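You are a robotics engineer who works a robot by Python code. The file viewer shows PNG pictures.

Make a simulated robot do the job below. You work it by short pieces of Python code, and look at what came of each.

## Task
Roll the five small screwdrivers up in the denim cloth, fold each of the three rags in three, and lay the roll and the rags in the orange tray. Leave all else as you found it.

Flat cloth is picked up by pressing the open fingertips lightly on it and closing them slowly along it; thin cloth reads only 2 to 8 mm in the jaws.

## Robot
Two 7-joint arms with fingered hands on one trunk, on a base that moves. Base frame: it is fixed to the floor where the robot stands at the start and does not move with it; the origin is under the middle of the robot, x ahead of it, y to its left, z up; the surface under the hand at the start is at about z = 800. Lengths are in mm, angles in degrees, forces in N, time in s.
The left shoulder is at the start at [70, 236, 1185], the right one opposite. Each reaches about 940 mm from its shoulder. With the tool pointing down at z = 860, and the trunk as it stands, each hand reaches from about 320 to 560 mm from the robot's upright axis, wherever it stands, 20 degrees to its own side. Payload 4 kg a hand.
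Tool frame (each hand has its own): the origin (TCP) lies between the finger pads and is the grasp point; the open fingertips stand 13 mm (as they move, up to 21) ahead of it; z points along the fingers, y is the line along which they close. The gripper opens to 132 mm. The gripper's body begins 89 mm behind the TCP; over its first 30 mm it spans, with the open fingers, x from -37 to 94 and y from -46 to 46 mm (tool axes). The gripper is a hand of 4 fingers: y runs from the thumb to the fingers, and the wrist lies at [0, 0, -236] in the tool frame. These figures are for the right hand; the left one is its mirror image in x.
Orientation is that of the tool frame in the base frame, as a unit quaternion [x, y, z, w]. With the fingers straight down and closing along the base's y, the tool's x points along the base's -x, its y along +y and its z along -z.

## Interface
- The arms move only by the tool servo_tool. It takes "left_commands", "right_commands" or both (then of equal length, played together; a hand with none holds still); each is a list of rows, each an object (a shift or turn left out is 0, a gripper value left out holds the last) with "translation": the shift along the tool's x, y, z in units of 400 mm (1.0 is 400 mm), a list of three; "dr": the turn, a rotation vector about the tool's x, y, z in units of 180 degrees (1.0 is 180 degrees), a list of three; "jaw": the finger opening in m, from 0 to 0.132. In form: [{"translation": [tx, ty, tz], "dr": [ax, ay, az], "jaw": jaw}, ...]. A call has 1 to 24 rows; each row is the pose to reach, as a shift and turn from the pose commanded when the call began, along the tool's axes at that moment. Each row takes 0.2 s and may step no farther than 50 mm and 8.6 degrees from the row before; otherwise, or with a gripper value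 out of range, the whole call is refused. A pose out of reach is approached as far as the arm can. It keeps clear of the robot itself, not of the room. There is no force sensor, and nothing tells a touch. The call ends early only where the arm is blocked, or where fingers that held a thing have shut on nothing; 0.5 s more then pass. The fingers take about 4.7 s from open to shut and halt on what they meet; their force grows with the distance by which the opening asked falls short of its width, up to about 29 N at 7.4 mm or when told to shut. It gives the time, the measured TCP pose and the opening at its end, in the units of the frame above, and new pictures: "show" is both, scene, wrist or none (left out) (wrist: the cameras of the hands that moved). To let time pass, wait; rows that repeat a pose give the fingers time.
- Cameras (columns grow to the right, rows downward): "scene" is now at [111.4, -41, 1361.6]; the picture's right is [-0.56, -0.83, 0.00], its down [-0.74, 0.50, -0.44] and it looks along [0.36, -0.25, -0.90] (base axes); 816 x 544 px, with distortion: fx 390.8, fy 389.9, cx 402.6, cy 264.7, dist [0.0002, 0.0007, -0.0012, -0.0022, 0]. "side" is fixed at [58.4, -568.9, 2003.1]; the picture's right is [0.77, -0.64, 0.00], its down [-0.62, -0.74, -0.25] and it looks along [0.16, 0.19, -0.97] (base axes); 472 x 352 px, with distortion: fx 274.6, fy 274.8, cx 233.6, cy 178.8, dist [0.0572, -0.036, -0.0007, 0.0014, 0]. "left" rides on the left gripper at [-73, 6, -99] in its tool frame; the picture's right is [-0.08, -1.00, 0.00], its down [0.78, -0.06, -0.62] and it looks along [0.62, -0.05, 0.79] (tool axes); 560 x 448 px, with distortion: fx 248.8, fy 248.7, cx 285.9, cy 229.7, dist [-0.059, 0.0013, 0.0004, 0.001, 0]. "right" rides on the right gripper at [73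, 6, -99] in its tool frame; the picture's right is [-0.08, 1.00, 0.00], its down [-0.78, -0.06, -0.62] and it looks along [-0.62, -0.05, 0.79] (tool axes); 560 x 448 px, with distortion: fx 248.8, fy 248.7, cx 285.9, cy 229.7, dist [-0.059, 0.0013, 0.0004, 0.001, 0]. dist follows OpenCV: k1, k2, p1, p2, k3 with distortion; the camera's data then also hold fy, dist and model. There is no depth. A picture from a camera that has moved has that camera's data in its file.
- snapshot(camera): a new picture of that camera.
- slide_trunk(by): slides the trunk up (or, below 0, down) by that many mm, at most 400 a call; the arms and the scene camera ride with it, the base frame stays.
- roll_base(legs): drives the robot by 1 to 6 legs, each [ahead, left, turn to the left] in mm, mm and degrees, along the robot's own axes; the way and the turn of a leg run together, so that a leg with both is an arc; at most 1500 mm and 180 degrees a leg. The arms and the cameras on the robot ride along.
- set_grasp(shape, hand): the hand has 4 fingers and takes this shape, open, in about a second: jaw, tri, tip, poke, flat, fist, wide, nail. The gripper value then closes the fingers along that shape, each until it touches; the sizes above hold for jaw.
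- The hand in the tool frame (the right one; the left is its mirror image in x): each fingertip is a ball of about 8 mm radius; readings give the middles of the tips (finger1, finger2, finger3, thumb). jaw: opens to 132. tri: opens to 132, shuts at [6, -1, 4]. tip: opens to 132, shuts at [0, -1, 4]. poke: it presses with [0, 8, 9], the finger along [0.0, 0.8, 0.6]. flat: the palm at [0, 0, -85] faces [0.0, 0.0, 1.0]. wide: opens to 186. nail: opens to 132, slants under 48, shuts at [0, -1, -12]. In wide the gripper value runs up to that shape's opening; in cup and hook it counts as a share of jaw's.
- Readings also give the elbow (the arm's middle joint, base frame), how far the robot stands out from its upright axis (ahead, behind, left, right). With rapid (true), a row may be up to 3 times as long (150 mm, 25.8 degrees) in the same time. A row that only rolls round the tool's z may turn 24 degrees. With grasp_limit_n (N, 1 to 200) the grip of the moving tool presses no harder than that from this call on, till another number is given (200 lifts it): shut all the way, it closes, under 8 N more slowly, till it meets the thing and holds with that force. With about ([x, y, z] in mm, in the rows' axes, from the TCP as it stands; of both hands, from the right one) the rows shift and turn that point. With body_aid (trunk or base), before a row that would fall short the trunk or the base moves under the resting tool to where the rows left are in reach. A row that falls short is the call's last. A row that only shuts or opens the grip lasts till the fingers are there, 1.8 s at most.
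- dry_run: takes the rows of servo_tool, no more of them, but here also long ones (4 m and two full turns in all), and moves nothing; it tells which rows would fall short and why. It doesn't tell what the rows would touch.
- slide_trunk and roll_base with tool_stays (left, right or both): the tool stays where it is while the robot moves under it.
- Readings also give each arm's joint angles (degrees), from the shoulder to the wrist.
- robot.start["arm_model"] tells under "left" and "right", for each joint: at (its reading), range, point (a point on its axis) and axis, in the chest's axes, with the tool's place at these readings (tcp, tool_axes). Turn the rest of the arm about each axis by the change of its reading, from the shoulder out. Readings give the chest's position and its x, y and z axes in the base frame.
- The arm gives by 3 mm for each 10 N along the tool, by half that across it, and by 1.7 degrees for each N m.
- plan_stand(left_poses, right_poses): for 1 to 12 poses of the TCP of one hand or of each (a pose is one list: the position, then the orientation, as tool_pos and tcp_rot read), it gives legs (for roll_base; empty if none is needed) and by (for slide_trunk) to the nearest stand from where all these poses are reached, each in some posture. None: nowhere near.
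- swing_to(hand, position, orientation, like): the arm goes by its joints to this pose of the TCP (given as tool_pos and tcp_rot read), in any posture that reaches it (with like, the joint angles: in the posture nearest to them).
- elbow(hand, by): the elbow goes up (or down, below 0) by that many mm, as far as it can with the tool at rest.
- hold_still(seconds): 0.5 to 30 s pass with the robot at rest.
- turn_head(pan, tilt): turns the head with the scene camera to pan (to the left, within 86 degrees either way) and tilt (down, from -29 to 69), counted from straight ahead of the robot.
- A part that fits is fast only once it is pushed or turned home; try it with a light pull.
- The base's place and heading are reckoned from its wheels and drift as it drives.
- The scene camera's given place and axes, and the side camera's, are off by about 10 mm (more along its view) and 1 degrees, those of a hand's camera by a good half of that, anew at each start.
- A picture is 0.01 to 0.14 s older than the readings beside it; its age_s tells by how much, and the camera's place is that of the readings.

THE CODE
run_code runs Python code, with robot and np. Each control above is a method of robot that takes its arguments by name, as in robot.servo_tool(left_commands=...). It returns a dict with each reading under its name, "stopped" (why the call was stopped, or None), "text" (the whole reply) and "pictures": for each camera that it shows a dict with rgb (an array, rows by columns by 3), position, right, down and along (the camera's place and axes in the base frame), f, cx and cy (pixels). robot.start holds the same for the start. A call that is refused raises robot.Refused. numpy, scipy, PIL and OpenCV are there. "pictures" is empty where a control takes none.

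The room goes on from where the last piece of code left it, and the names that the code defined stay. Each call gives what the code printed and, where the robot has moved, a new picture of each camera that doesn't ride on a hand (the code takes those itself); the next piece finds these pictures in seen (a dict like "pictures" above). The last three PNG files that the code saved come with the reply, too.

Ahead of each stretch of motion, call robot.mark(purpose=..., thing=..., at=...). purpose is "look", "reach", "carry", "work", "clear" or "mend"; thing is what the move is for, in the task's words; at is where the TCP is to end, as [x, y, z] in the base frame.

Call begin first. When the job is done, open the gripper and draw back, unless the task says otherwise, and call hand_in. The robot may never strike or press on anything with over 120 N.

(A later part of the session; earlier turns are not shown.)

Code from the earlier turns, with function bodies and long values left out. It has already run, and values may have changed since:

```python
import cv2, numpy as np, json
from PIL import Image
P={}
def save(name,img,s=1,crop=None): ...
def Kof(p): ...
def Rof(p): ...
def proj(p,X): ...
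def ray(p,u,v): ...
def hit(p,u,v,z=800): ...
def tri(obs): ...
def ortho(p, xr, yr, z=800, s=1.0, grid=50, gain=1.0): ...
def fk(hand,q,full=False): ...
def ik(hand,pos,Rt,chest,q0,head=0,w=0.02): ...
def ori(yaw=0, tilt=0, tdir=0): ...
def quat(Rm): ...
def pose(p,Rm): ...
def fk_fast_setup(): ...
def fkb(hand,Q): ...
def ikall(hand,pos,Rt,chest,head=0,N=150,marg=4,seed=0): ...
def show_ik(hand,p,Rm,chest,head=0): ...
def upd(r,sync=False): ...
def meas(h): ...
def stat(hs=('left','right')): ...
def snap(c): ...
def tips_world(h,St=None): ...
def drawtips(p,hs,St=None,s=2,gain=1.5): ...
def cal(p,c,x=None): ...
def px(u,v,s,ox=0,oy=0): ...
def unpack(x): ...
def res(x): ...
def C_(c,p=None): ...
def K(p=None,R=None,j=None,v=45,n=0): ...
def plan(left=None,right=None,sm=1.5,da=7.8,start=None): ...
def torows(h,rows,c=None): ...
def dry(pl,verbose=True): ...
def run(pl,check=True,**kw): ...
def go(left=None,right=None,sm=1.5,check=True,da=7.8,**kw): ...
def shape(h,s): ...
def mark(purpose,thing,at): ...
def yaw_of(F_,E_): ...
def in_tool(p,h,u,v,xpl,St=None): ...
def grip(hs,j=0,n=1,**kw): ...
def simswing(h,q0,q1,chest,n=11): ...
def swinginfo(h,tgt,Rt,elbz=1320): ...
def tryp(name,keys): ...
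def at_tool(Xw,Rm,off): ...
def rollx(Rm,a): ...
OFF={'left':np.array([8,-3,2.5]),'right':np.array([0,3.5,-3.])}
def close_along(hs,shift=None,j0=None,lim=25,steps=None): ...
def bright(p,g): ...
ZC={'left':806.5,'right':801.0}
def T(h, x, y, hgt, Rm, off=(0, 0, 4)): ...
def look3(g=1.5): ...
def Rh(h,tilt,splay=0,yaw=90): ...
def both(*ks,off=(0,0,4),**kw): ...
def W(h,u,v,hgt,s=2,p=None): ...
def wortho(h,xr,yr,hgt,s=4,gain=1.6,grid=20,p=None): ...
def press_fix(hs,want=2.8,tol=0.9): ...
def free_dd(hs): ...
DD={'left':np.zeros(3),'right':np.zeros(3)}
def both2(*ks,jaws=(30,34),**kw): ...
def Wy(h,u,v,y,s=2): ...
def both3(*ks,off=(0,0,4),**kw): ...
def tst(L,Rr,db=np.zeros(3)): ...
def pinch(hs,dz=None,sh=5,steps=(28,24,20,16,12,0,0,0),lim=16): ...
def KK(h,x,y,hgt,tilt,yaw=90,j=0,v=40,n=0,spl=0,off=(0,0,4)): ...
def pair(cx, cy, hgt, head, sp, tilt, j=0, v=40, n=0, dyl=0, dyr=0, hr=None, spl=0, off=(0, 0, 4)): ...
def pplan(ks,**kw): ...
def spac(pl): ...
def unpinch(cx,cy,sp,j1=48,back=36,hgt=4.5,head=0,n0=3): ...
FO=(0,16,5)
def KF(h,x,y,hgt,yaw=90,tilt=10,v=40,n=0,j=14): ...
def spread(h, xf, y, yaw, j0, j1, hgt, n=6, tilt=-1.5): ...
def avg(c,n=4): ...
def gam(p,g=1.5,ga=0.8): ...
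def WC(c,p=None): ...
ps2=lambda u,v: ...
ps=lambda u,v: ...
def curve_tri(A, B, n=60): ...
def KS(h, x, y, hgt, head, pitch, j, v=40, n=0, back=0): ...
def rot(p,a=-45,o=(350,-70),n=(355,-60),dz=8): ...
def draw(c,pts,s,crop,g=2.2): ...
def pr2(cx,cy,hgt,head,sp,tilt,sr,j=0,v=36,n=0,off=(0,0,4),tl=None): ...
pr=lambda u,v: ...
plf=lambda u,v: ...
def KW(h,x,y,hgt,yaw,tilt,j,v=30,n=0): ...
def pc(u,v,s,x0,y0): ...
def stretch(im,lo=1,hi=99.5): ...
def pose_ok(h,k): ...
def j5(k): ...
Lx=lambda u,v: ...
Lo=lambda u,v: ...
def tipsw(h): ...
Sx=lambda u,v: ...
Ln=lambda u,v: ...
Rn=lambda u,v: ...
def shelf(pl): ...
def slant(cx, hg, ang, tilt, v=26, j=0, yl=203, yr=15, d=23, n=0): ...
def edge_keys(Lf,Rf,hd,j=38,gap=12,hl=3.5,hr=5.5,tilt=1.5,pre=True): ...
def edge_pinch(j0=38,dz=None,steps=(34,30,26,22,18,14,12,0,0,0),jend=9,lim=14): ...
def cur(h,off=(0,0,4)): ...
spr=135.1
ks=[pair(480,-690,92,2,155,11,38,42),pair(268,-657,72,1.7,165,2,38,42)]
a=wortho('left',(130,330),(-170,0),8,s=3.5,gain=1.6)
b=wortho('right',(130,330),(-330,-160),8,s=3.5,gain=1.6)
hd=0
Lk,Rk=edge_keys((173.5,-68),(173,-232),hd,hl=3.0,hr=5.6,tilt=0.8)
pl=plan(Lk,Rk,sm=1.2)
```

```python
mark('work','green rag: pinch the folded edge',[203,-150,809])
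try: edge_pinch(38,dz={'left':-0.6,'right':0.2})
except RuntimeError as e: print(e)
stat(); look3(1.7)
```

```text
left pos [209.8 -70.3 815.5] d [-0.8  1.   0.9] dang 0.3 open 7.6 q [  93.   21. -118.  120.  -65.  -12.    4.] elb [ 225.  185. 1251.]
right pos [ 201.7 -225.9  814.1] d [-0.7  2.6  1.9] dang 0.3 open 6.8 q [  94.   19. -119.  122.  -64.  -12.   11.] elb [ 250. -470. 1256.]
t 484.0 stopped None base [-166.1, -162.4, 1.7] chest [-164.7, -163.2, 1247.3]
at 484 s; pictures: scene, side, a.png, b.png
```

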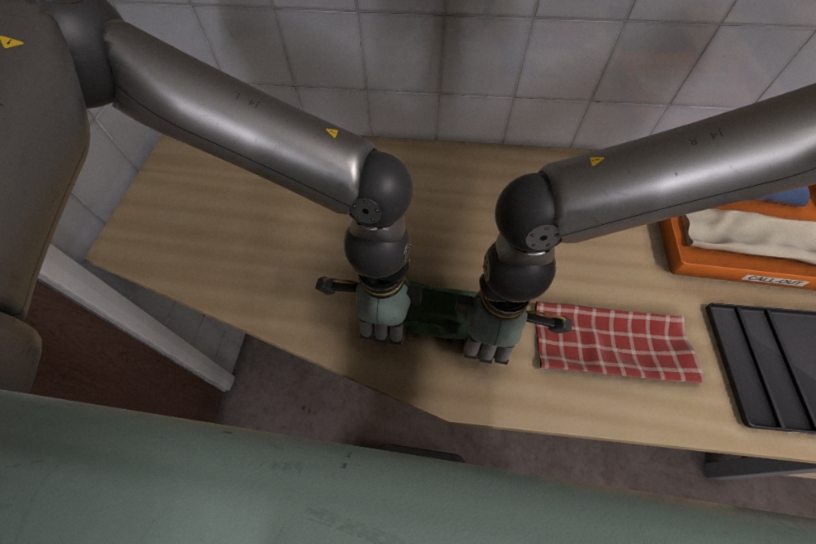

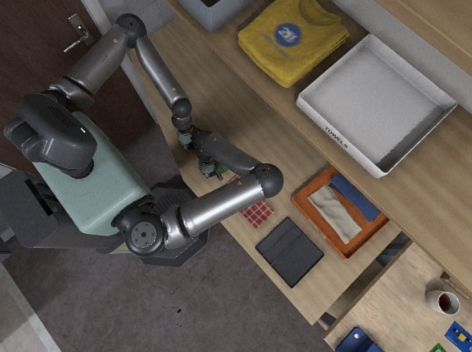

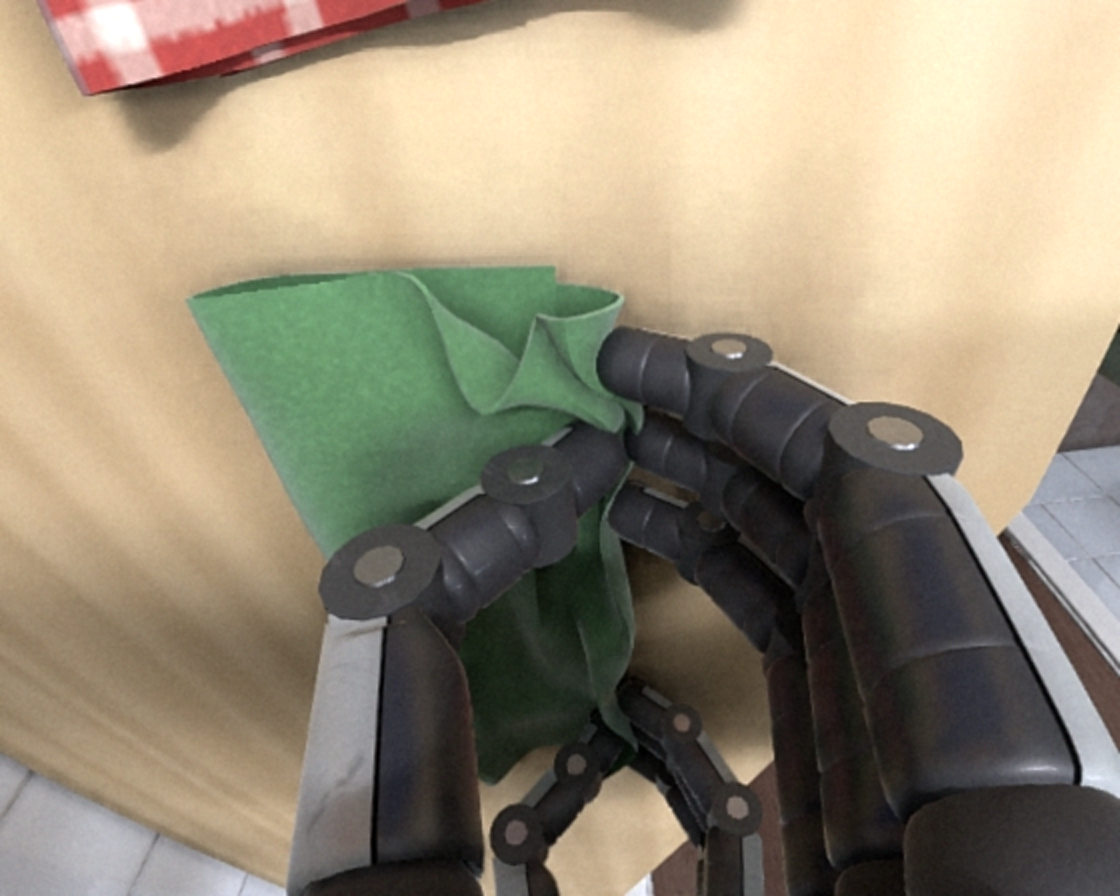

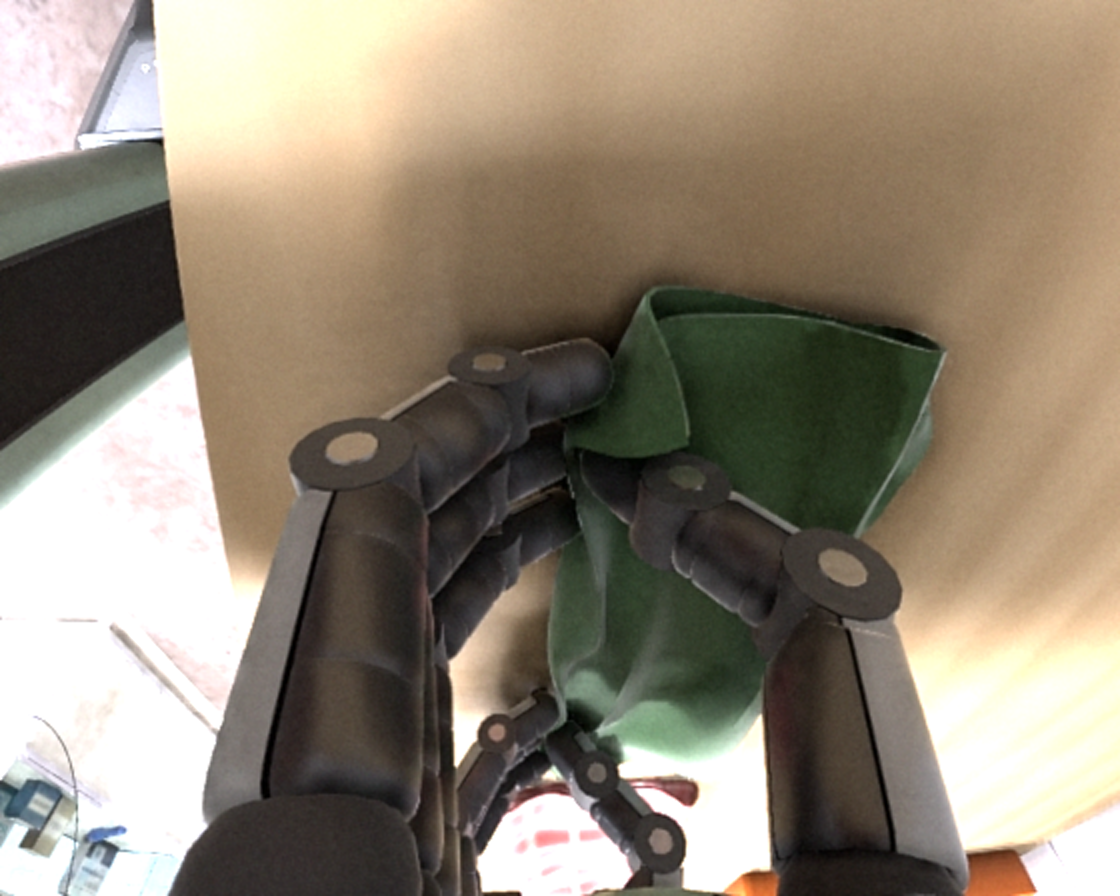

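```python
avg('left',10); avg('right',10); avg('scene',8)
save('a.png',stretch(P['right']['rgb'][120:390,190:360],1,90),4)
save('b.png',stretch(P['left']['rgb'][270:400,240:370],1,80),8)
save('c.png',stretch(P['scene']['rgb'][275:375,350:530],1,90),7)
```

```text
at 484 s; pictures: a.png, b.png, c.png
```

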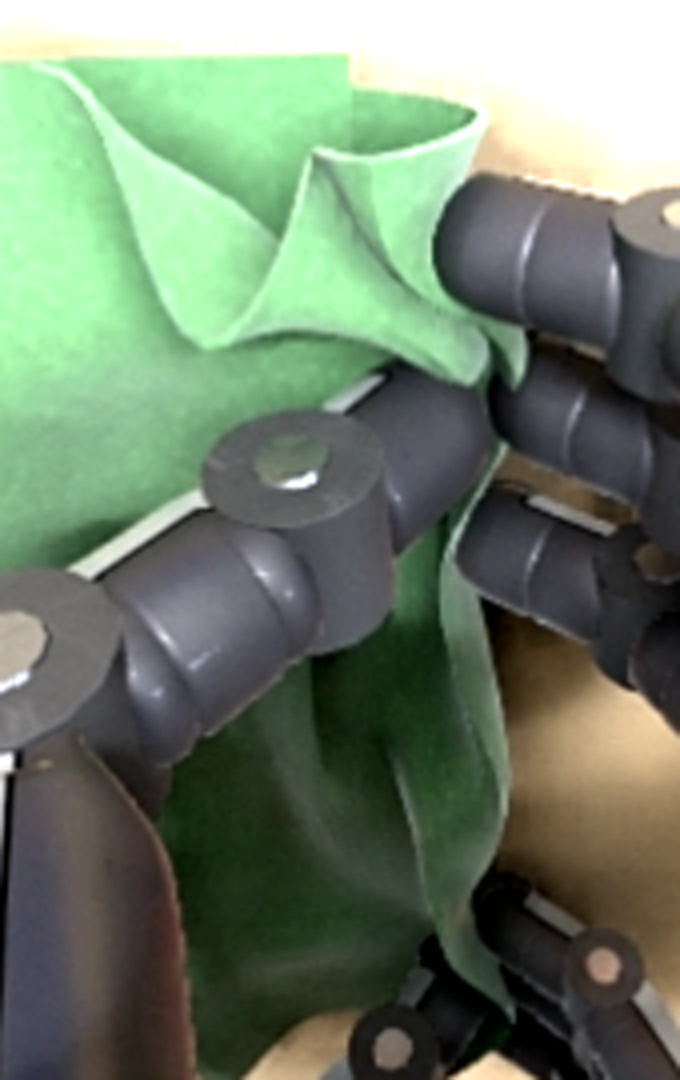

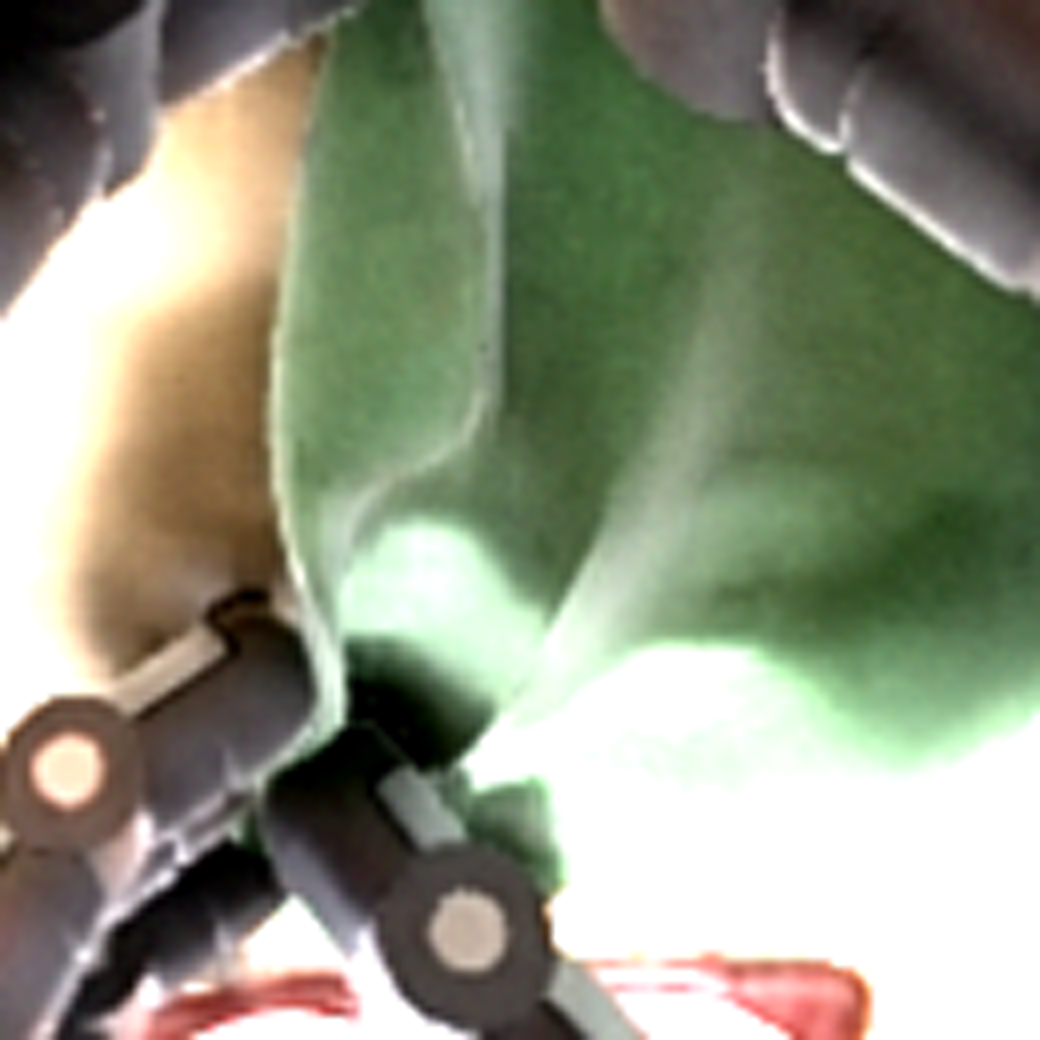

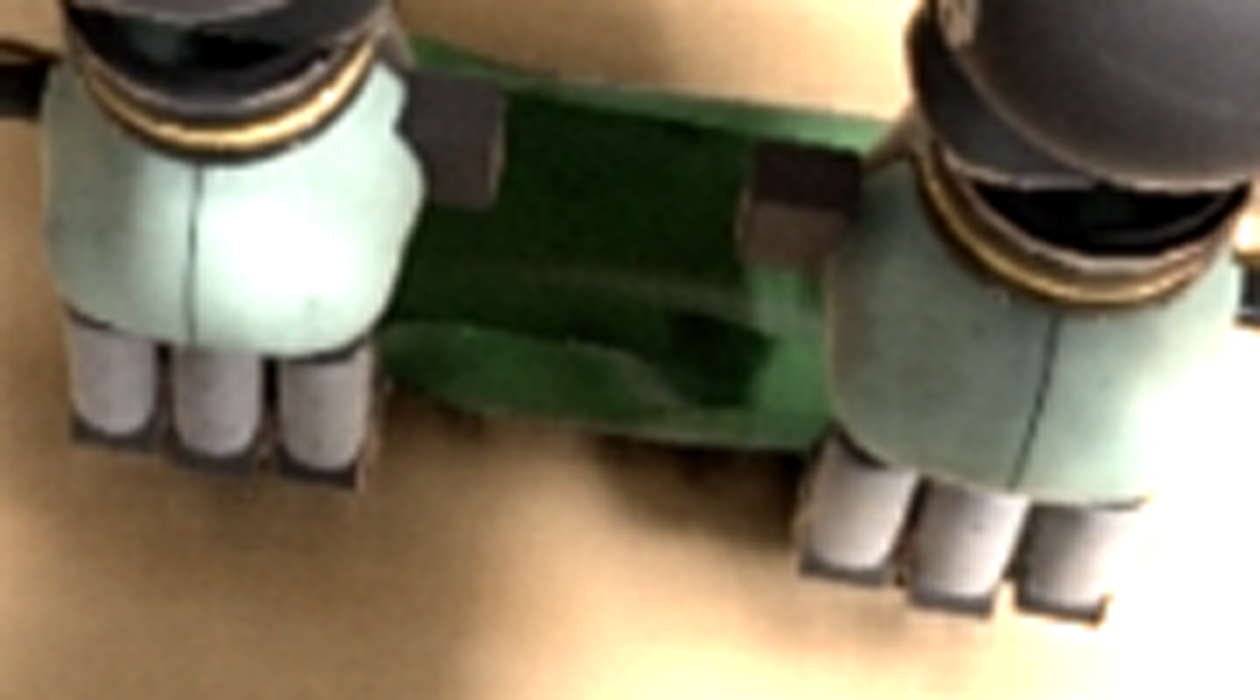

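```python
import inspect
stat()
print(cur('left'),cur('right'))
look3(1.5)
```

```text
left pos [209.8 -70.3 815.5] d [-0.8  1.   0.9] dang 0.3 open 7.6 q [  93.   21. -118.  120.  -65.  -12.    4.] elb [ 225.  185. 1251.]
right pos [ 201.7 -225.9  814.1] d [-0.7  2.6  1.9] dang 0.3 open 6.8 q [  94.   19. -119.  122.  -64.  -12.   11.] elb [ 250. -470. 1256.]
t 484.0 stopped None base [-166.1, -162.4, 1.7] chest [-164.7, -163.2, 1247.3]
[202.98340597 -68.           3.77688139] [ 202.48340597 -232.            7.17688139]
at 484 s; pictures: a.png, b.png
```

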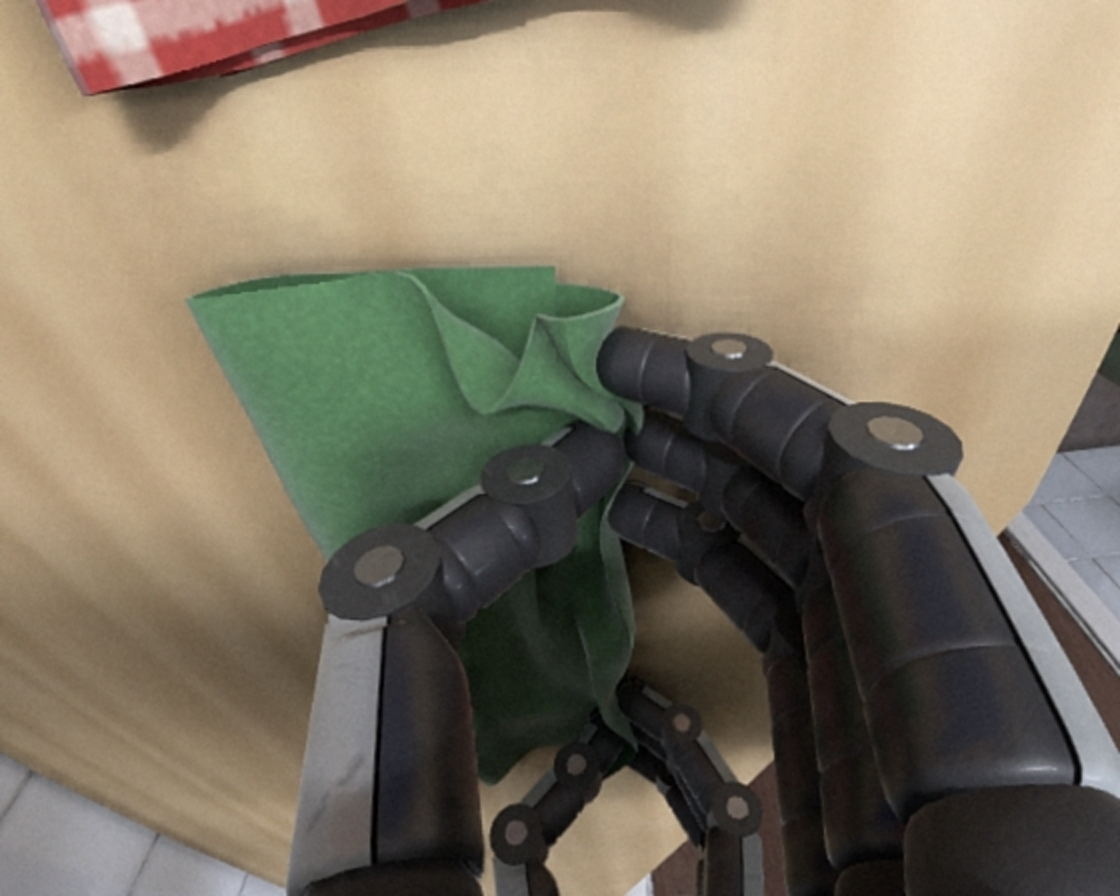

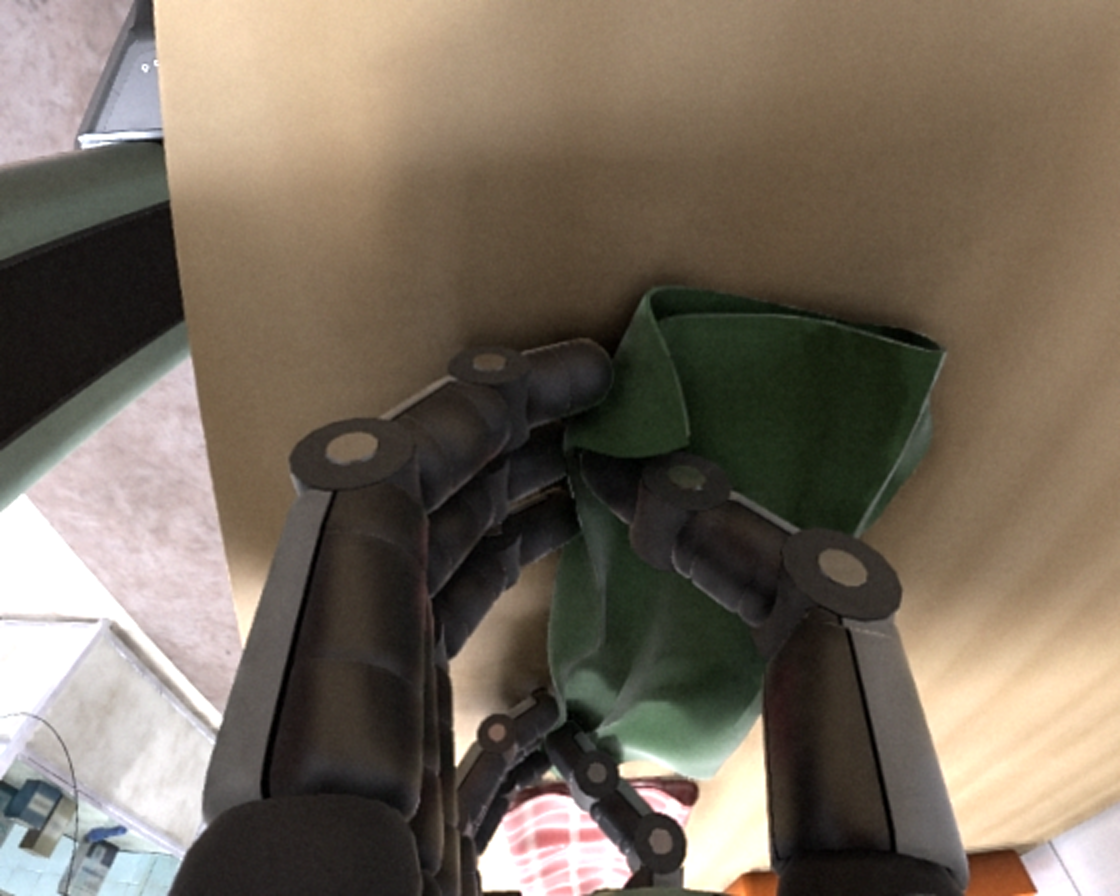

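```python
ks=[pair(207,-150,30,0,164,4,0,14,hr=33),pair(233,-150,90,0,164,10,0,24,hr=93),pair(258,-150,150,0,164,14,0,28,hr=153)]
pl=pplan(ks)
print(len(pl['left']),shelf(pl))
mark('carry','green rag',[258,-150,955])
try:
    r=run(pl,grasp_limit_n=14)
except RuntimeError as e: print(e)
stat()
look3(1.6)
```

```text
9 {'left': 113, 'right': 121}
left pos [264.9 -69.4 961.2] d [0.2 1.9 0.5] dang 0.3 open 0.8 q [ 114.   23. -112.  129.  -70.   -4.   12.] elb [ 198.  192. 1373.]
right pos [ 257.2 -226.1  958. ] d [0.2 2.4 0.1] dang 0.1 open 4.9 q [ 116.   20. -113.  131.  -69.   -4.   20.] elb [ 221. -478. 1383.]
t 486.6 stopped None base [-166.1, -162.4, 1.7] chest [-163.7, -162.8, 1247.8]
at 488 s; pictures: scene, side, a.png, b.png
```

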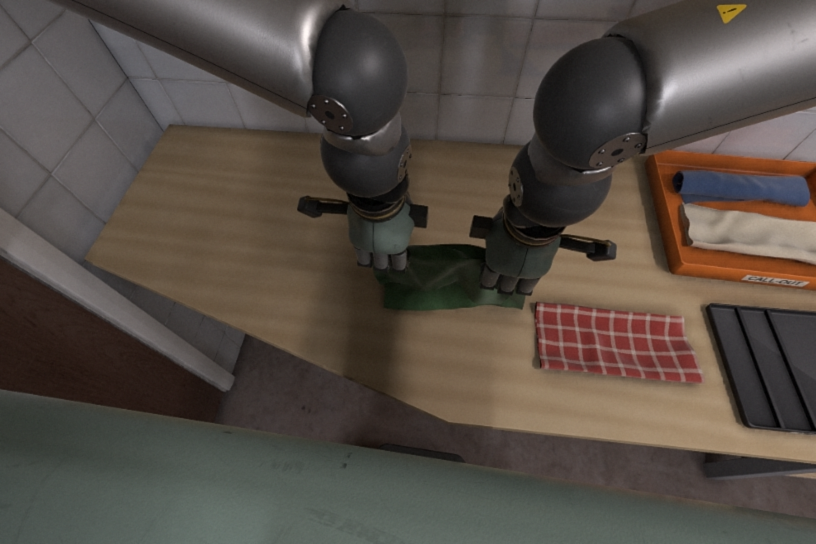

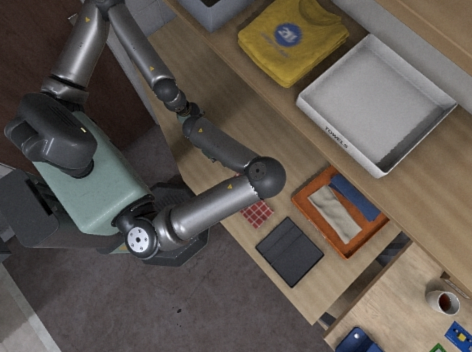

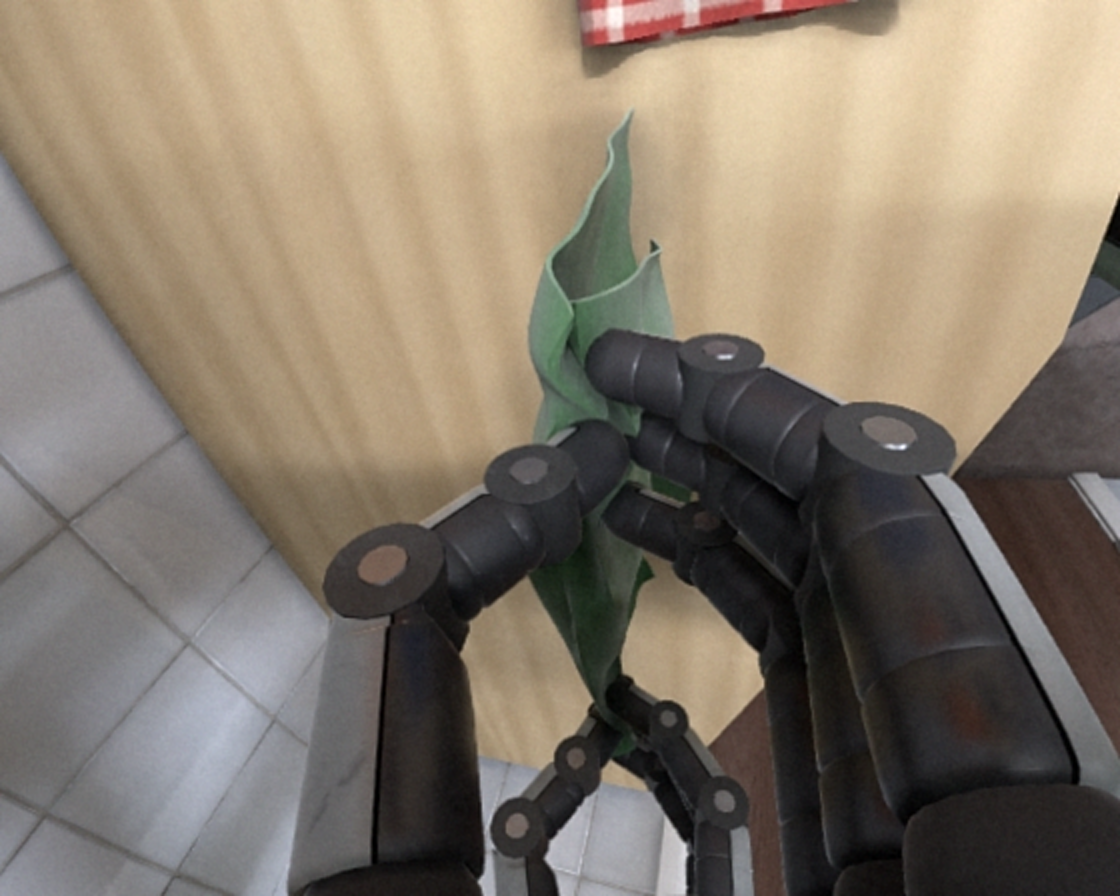

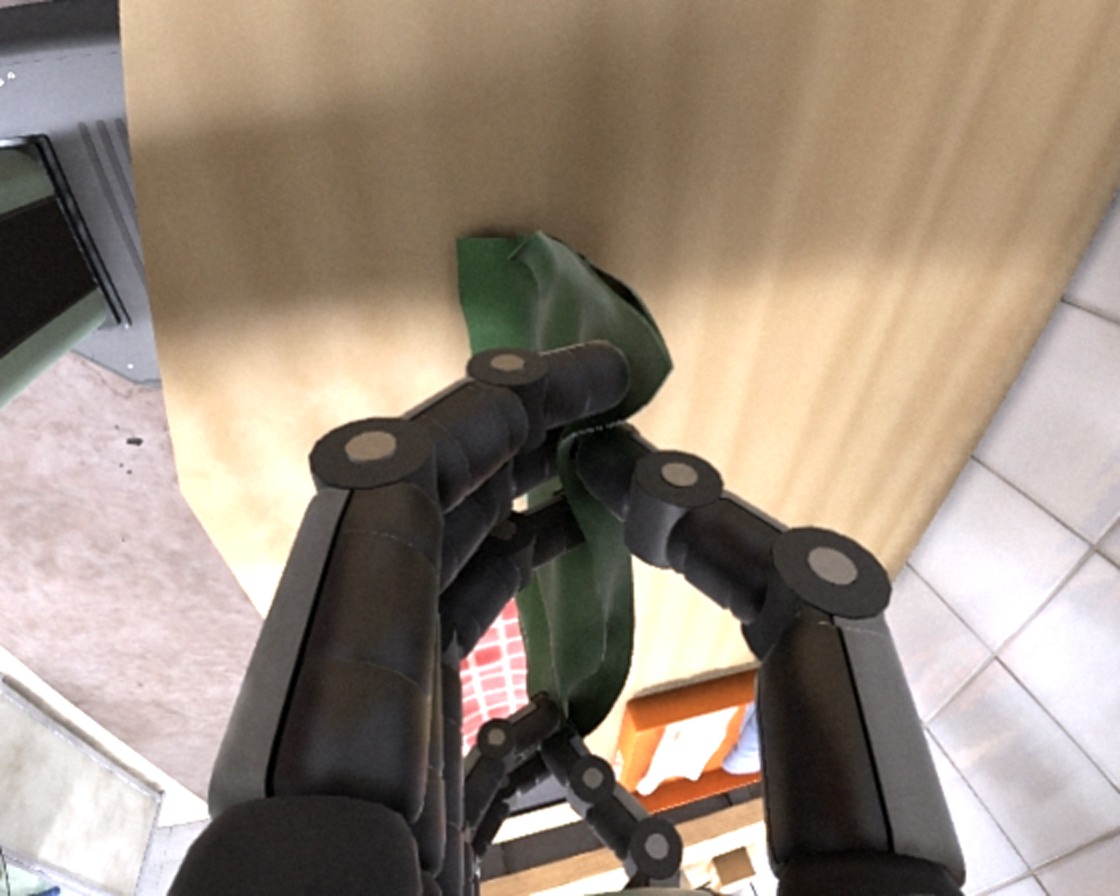

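```python
for c in('scene','left','right'): snap(c)
im=P['scene']['rgb'][200:340,340:560]
im=np.clip(im.astype(float)*2.4,0,255).astype(np.uint8)
Image.fromarray(im).resize((1320,840),Image.BICUBIC).save('c.png')
a=wortho('left',(100,340),(-330,20),1,s=3,gain=1.6)
b=wortho('right',(100,340),(-330,20),1,s=3,gain=1.6)
Image.fromarray(a).save('a.png'); Image.fromarray(b).save('b.png')
```

```text
at 488 s; pictures: c.png, a.png, b.png
```

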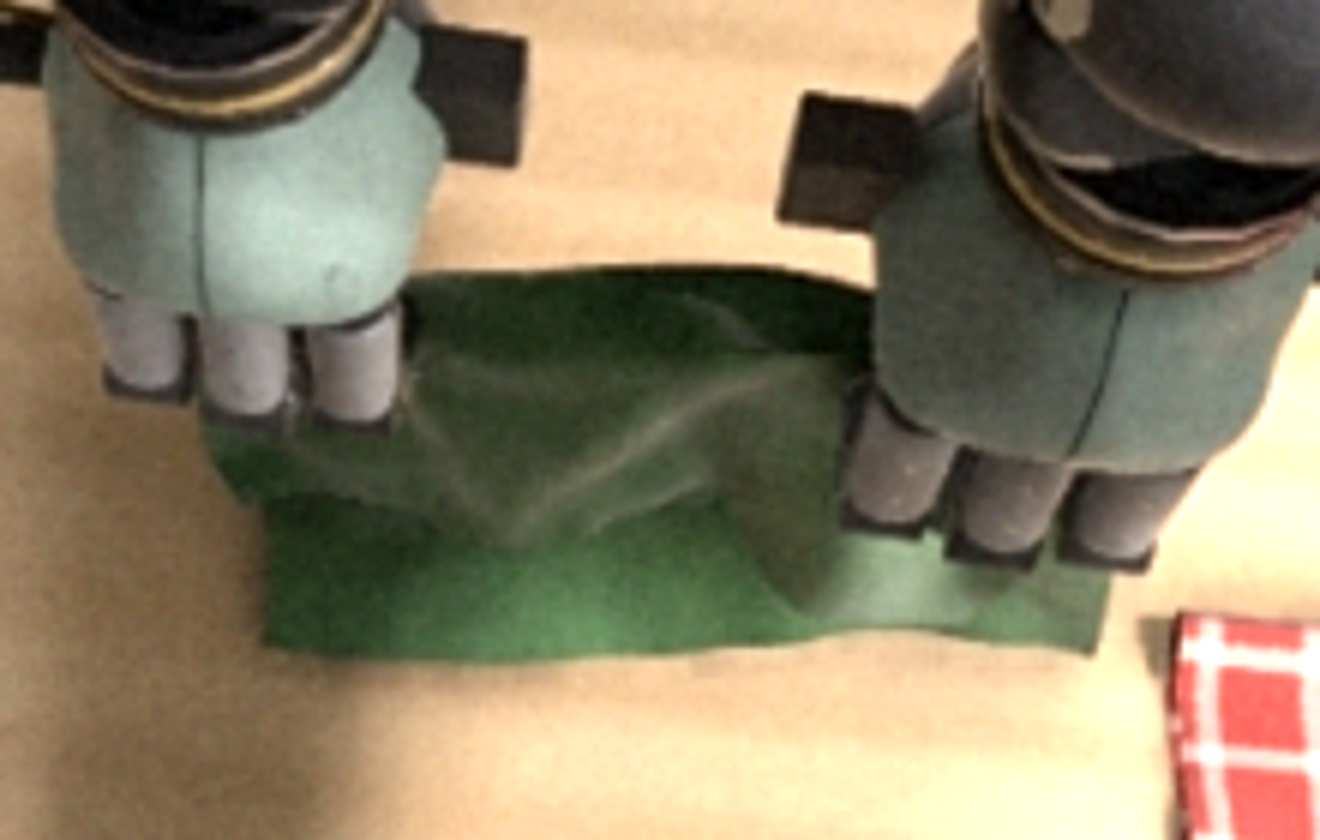

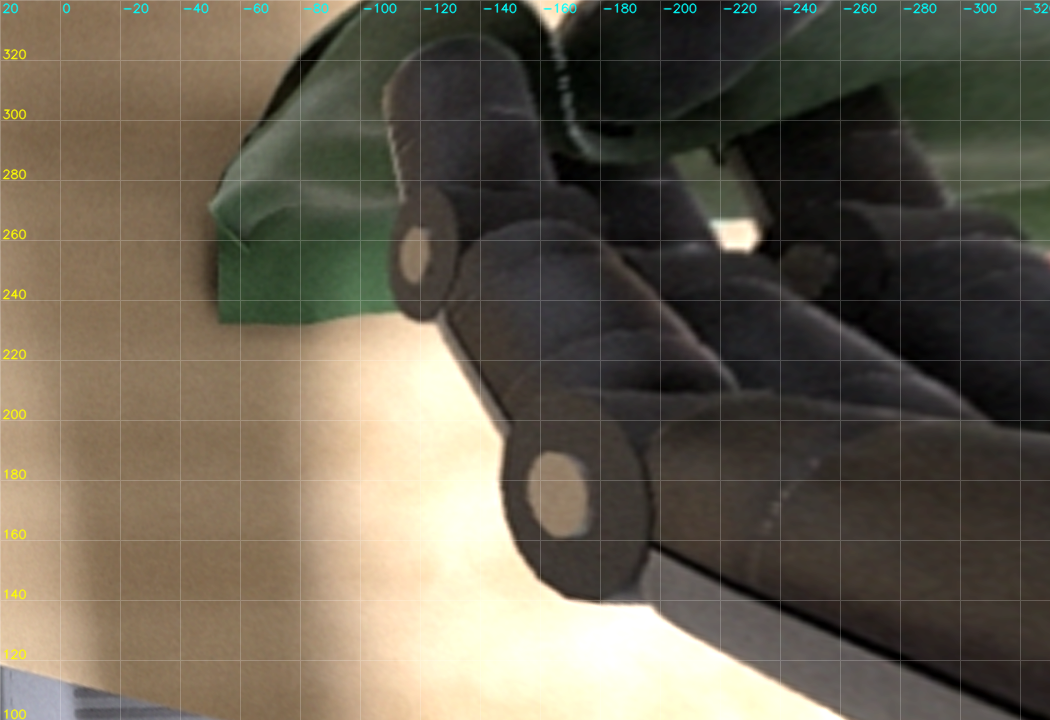

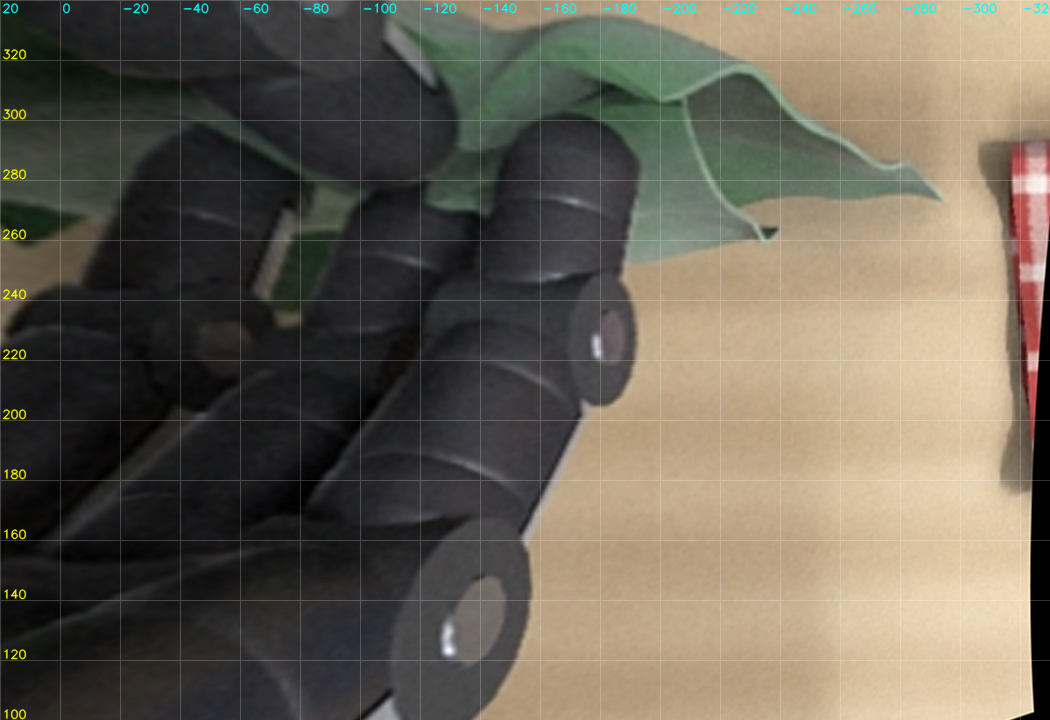

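```python
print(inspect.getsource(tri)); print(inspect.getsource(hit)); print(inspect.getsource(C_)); print(OFF,ZC,DD)
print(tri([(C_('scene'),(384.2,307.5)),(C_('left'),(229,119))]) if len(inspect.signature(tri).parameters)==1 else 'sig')
for z in (805,830,860):
    print(z,hit(C_('scene'),384.2,307.5,z) ,hit(C_('scene'),522.5,309.2,z))
```

```text
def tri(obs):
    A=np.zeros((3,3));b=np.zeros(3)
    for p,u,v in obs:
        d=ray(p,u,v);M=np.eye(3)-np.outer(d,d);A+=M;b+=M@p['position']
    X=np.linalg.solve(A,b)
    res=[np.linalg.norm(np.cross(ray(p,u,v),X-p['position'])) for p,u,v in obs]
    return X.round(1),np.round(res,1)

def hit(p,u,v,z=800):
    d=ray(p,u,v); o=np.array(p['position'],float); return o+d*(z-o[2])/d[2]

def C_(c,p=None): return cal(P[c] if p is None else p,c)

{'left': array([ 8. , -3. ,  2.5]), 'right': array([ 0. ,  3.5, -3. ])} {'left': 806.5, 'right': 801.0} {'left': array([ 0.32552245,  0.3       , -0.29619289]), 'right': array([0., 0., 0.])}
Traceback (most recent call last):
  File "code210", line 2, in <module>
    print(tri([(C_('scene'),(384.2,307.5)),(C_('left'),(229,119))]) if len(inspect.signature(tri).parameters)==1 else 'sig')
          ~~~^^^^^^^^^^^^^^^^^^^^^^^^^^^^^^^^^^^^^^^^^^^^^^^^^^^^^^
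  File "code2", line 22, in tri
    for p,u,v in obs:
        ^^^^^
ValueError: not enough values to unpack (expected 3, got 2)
at 488 s; pictures: none, as the robot has not moved
```

```python
def crop(c,u0,v0,u1,v1,g,k,name):
    im=P[c]['rgb'][v0:v1,u0:u1].astype(float)/255
    im=(np.clip(im*g,0,1)**0.7*255).astype(np.uint8)
    Image.fromarray(im).resize((im.shape[1]*k,im.shape[0]*k),Image.BICUBIC).save(name)
crop('left',200,95,370,240,1.8,7,'a.png')
crop('left',220,220,370,400,1.8,6,'b.png')
crop('right',240,40,370,390,1.4,4,'c.png')
```

```text
at 488 s; pictures: a.png, b.png, c.png
```

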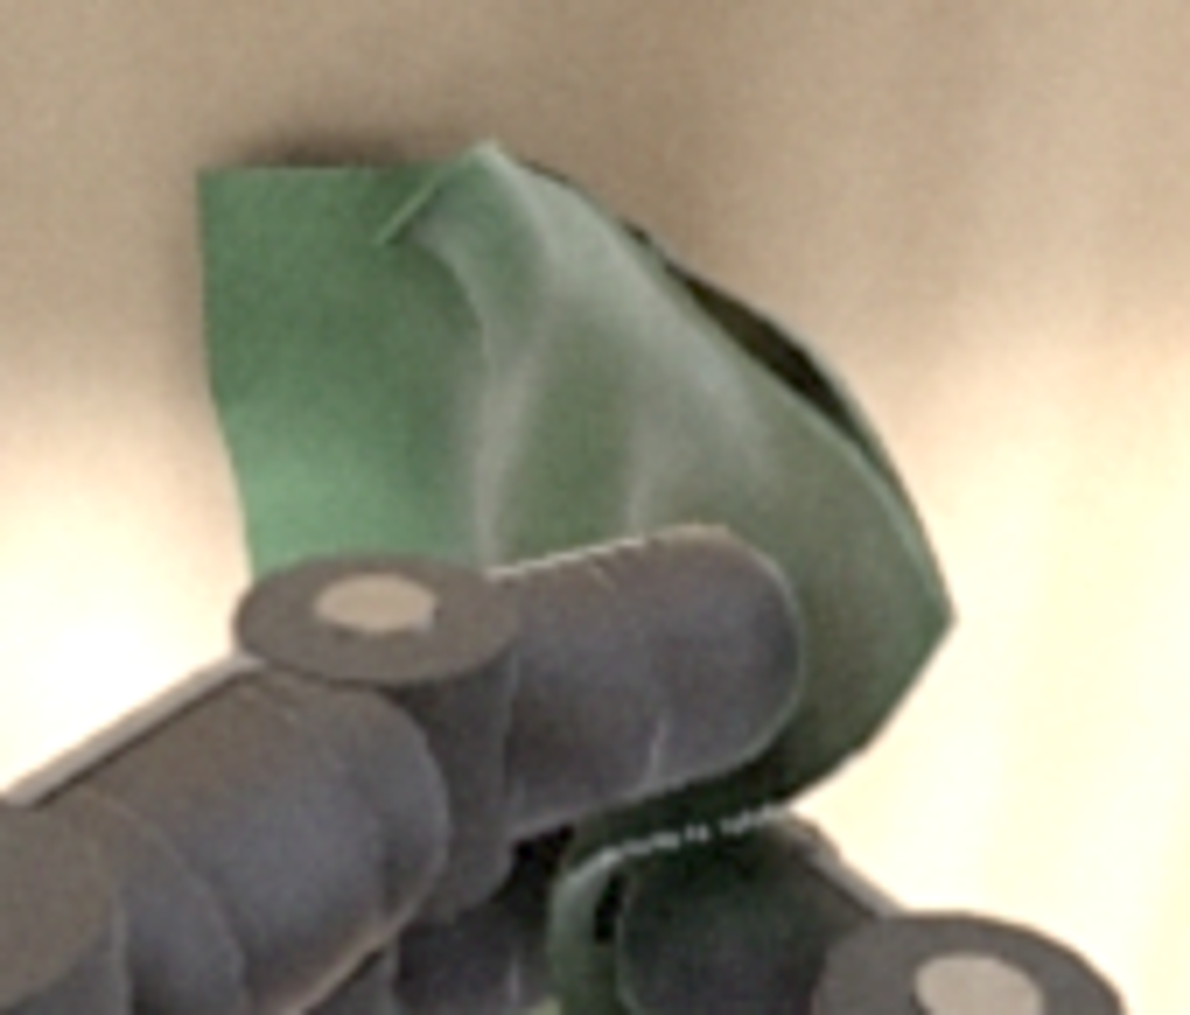

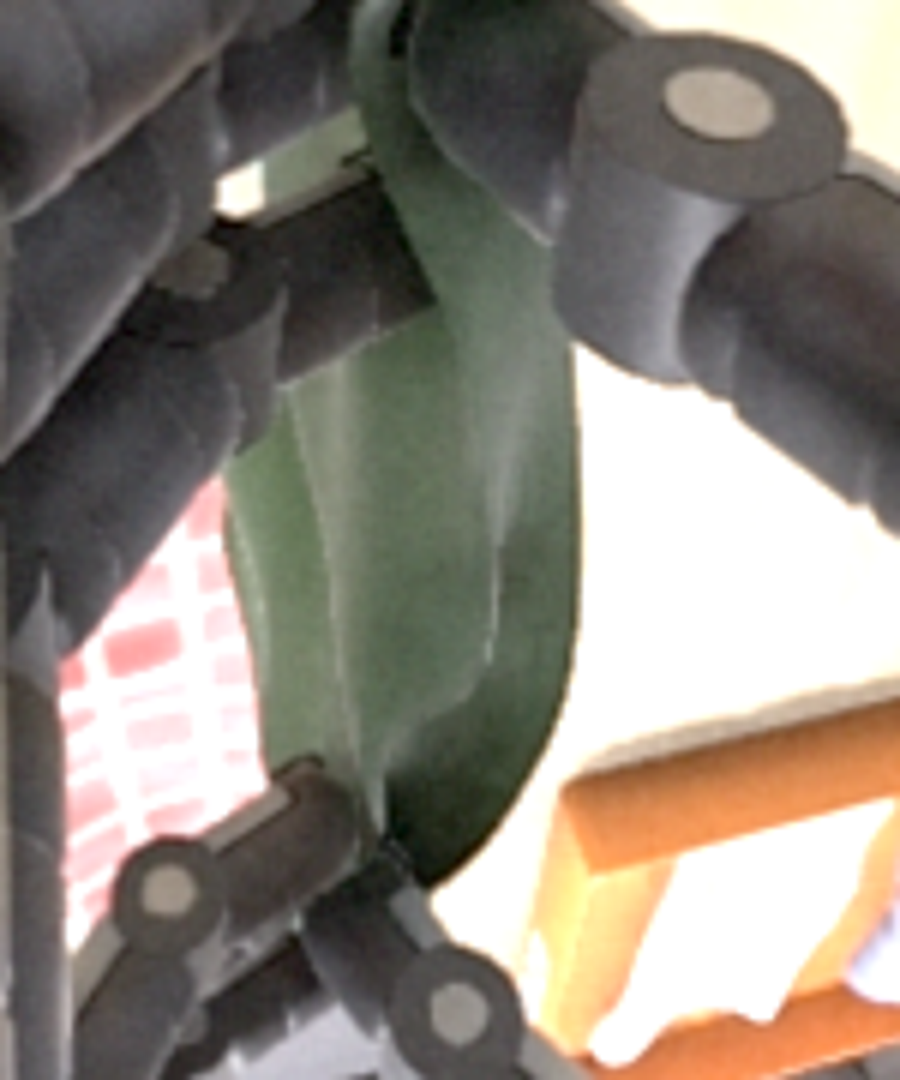

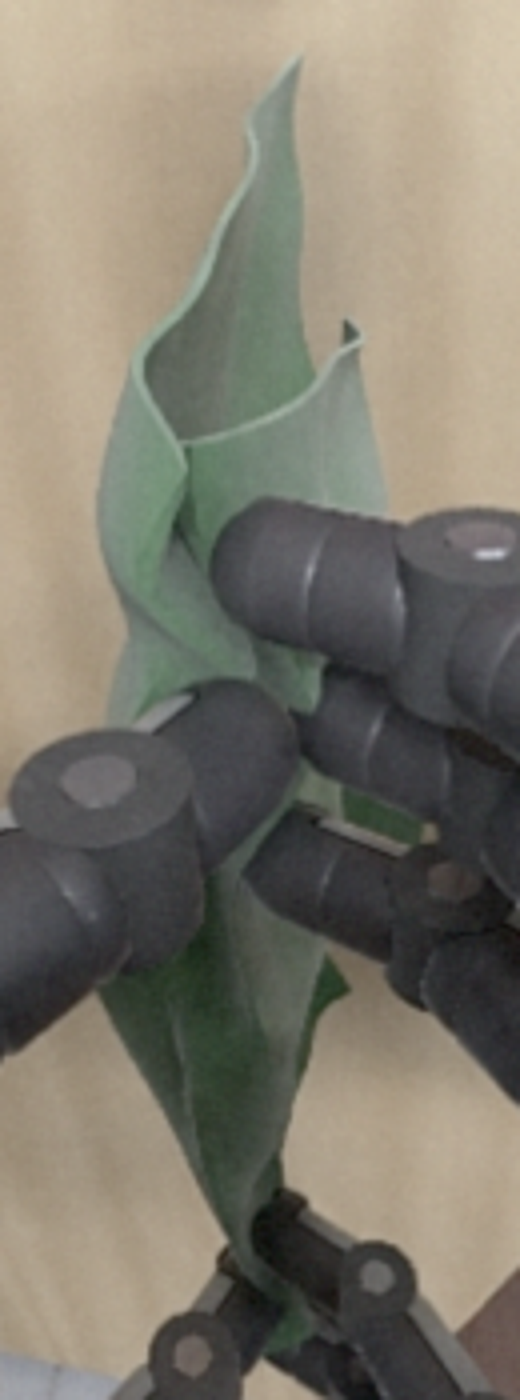

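```python
def Wc(h):
    q=dict(C_(h)); q['position']=q['position']-[OFF[h][0],OFF[h][1],ZC[h]-804]; return q
sc=C_('scene')
print('left low corner',tri([(sc,384.2,307.5),(Wc('left'),228.5,119.5)]))
print('left low corner R',tri([(Wc('right'),240+348/4,40+993/4),(Wc('left'),228.5,119.5)]))
print('right low corner',tri([(sc,522.5,309.2),(Wc('right'),240+350/4,40+320/4)]))
for z in (805,830,860):
    print(z,hit(sc,384.2,307.5,z) ,hit(sc,522.5,309.2,z), hit(Wc('right'),240+350/4,40+320/4,z), hit(Wc('right'),240+300/4,40+55/4,z))
print(Wc('left')['position'],Wc('right')['position'],sc['position'])
```

```text
left low corner (array([235.3, -54.6, 810.3]), array([3.4, 3.4]))
left low corner R (array([242.6, -42.6, 849.4]), array([11.3, 11.3]))
right low corner (array([ 244.7, -267.7,  886.3]), array([10.5, 10.5]))
805 [240.33290165 -56.03502686 805.        ] [ 276.85112543 -292.06951528  805.        ] [ 262.23507099 -238.74186263  805.        ] [ 273.28608735 -293.71603276  805.        ]
830 [229.0712169 -59.8492297 830.       ] [ 264.11146508 -286.33086534  830.        ] [ 259.39670686 -245.48925213  830.        ] [ 269.34343347 -294.97004403  830.        ]
860 [215.5571952  -64.42627311 860.        ] [ 248.82387265 -279.44448541  860.        ] [ 255.9906699  -253.58611954  860.        ] [ 264.61224881 -296.47485755  860.        ]
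[ 223.30932595    9.81156702 1051.28706649] [ 233.8305618  -306.26536506 1055.18380213] [ -37.92387253 -150.27738955 1422.70680926]
at 488 s; pictures: none, as the robot has not moved
```

```python
p0=robot.start['pictures']['scene']
a=ortho(C_('scene',p0),(60,700),(-900,300),z=804,s=1.1,gain=1.6)
Image.fromarray(a).save('a.png')
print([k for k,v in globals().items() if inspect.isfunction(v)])
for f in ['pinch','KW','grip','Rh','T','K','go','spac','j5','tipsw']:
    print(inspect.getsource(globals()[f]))
print(FO)
```

```text
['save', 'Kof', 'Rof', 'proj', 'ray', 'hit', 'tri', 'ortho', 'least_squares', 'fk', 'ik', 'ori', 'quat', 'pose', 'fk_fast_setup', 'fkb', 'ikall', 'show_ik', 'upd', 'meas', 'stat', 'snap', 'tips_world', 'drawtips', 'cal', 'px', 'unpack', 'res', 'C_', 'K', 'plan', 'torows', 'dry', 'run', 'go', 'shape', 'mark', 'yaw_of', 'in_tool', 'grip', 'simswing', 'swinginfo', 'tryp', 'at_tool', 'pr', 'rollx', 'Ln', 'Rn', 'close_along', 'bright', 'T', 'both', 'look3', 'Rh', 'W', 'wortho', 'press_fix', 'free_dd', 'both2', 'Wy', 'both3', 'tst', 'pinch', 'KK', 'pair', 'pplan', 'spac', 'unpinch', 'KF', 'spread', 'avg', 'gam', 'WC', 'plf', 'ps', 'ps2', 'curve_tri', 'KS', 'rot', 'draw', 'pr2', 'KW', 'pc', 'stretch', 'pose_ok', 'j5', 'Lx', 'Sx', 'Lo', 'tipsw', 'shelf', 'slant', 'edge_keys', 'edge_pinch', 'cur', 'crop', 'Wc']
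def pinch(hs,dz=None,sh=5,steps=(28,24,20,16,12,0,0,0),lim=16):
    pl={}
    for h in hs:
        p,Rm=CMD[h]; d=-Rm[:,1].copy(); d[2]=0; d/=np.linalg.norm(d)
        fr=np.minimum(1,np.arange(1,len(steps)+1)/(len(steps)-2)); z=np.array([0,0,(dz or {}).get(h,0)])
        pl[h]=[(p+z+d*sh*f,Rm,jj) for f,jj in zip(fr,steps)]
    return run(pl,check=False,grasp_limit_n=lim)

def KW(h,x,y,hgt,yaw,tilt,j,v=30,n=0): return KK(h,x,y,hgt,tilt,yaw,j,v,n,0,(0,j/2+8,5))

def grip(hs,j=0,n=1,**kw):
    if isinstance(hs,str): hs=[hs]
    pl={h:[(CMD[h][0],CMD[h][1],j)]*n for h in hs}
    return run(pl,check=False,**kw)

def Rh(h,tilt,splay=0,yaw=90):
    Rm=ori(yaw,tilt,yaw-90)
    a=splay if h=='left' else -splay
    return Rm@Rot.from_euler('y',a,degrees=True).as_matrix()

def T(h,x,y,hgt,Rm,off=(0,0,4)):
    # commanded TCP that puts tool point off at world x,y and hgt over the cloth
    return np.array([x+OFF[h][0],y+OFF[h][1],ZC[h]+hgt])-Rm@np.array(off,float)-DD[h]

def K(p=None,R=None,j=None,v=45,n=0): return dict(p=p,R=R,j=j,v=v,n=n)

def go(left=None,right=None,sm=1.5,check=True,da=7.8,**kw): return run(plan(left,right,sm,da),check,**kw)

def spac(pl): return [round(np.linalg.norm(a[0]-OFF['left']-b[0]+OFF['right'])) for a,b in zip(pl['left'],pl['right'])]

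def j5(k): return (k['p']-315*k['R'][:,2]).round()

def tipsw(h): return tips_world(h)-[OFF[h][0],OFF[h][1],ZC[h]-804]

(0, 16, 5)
at 488 s; pictures: a.png
```

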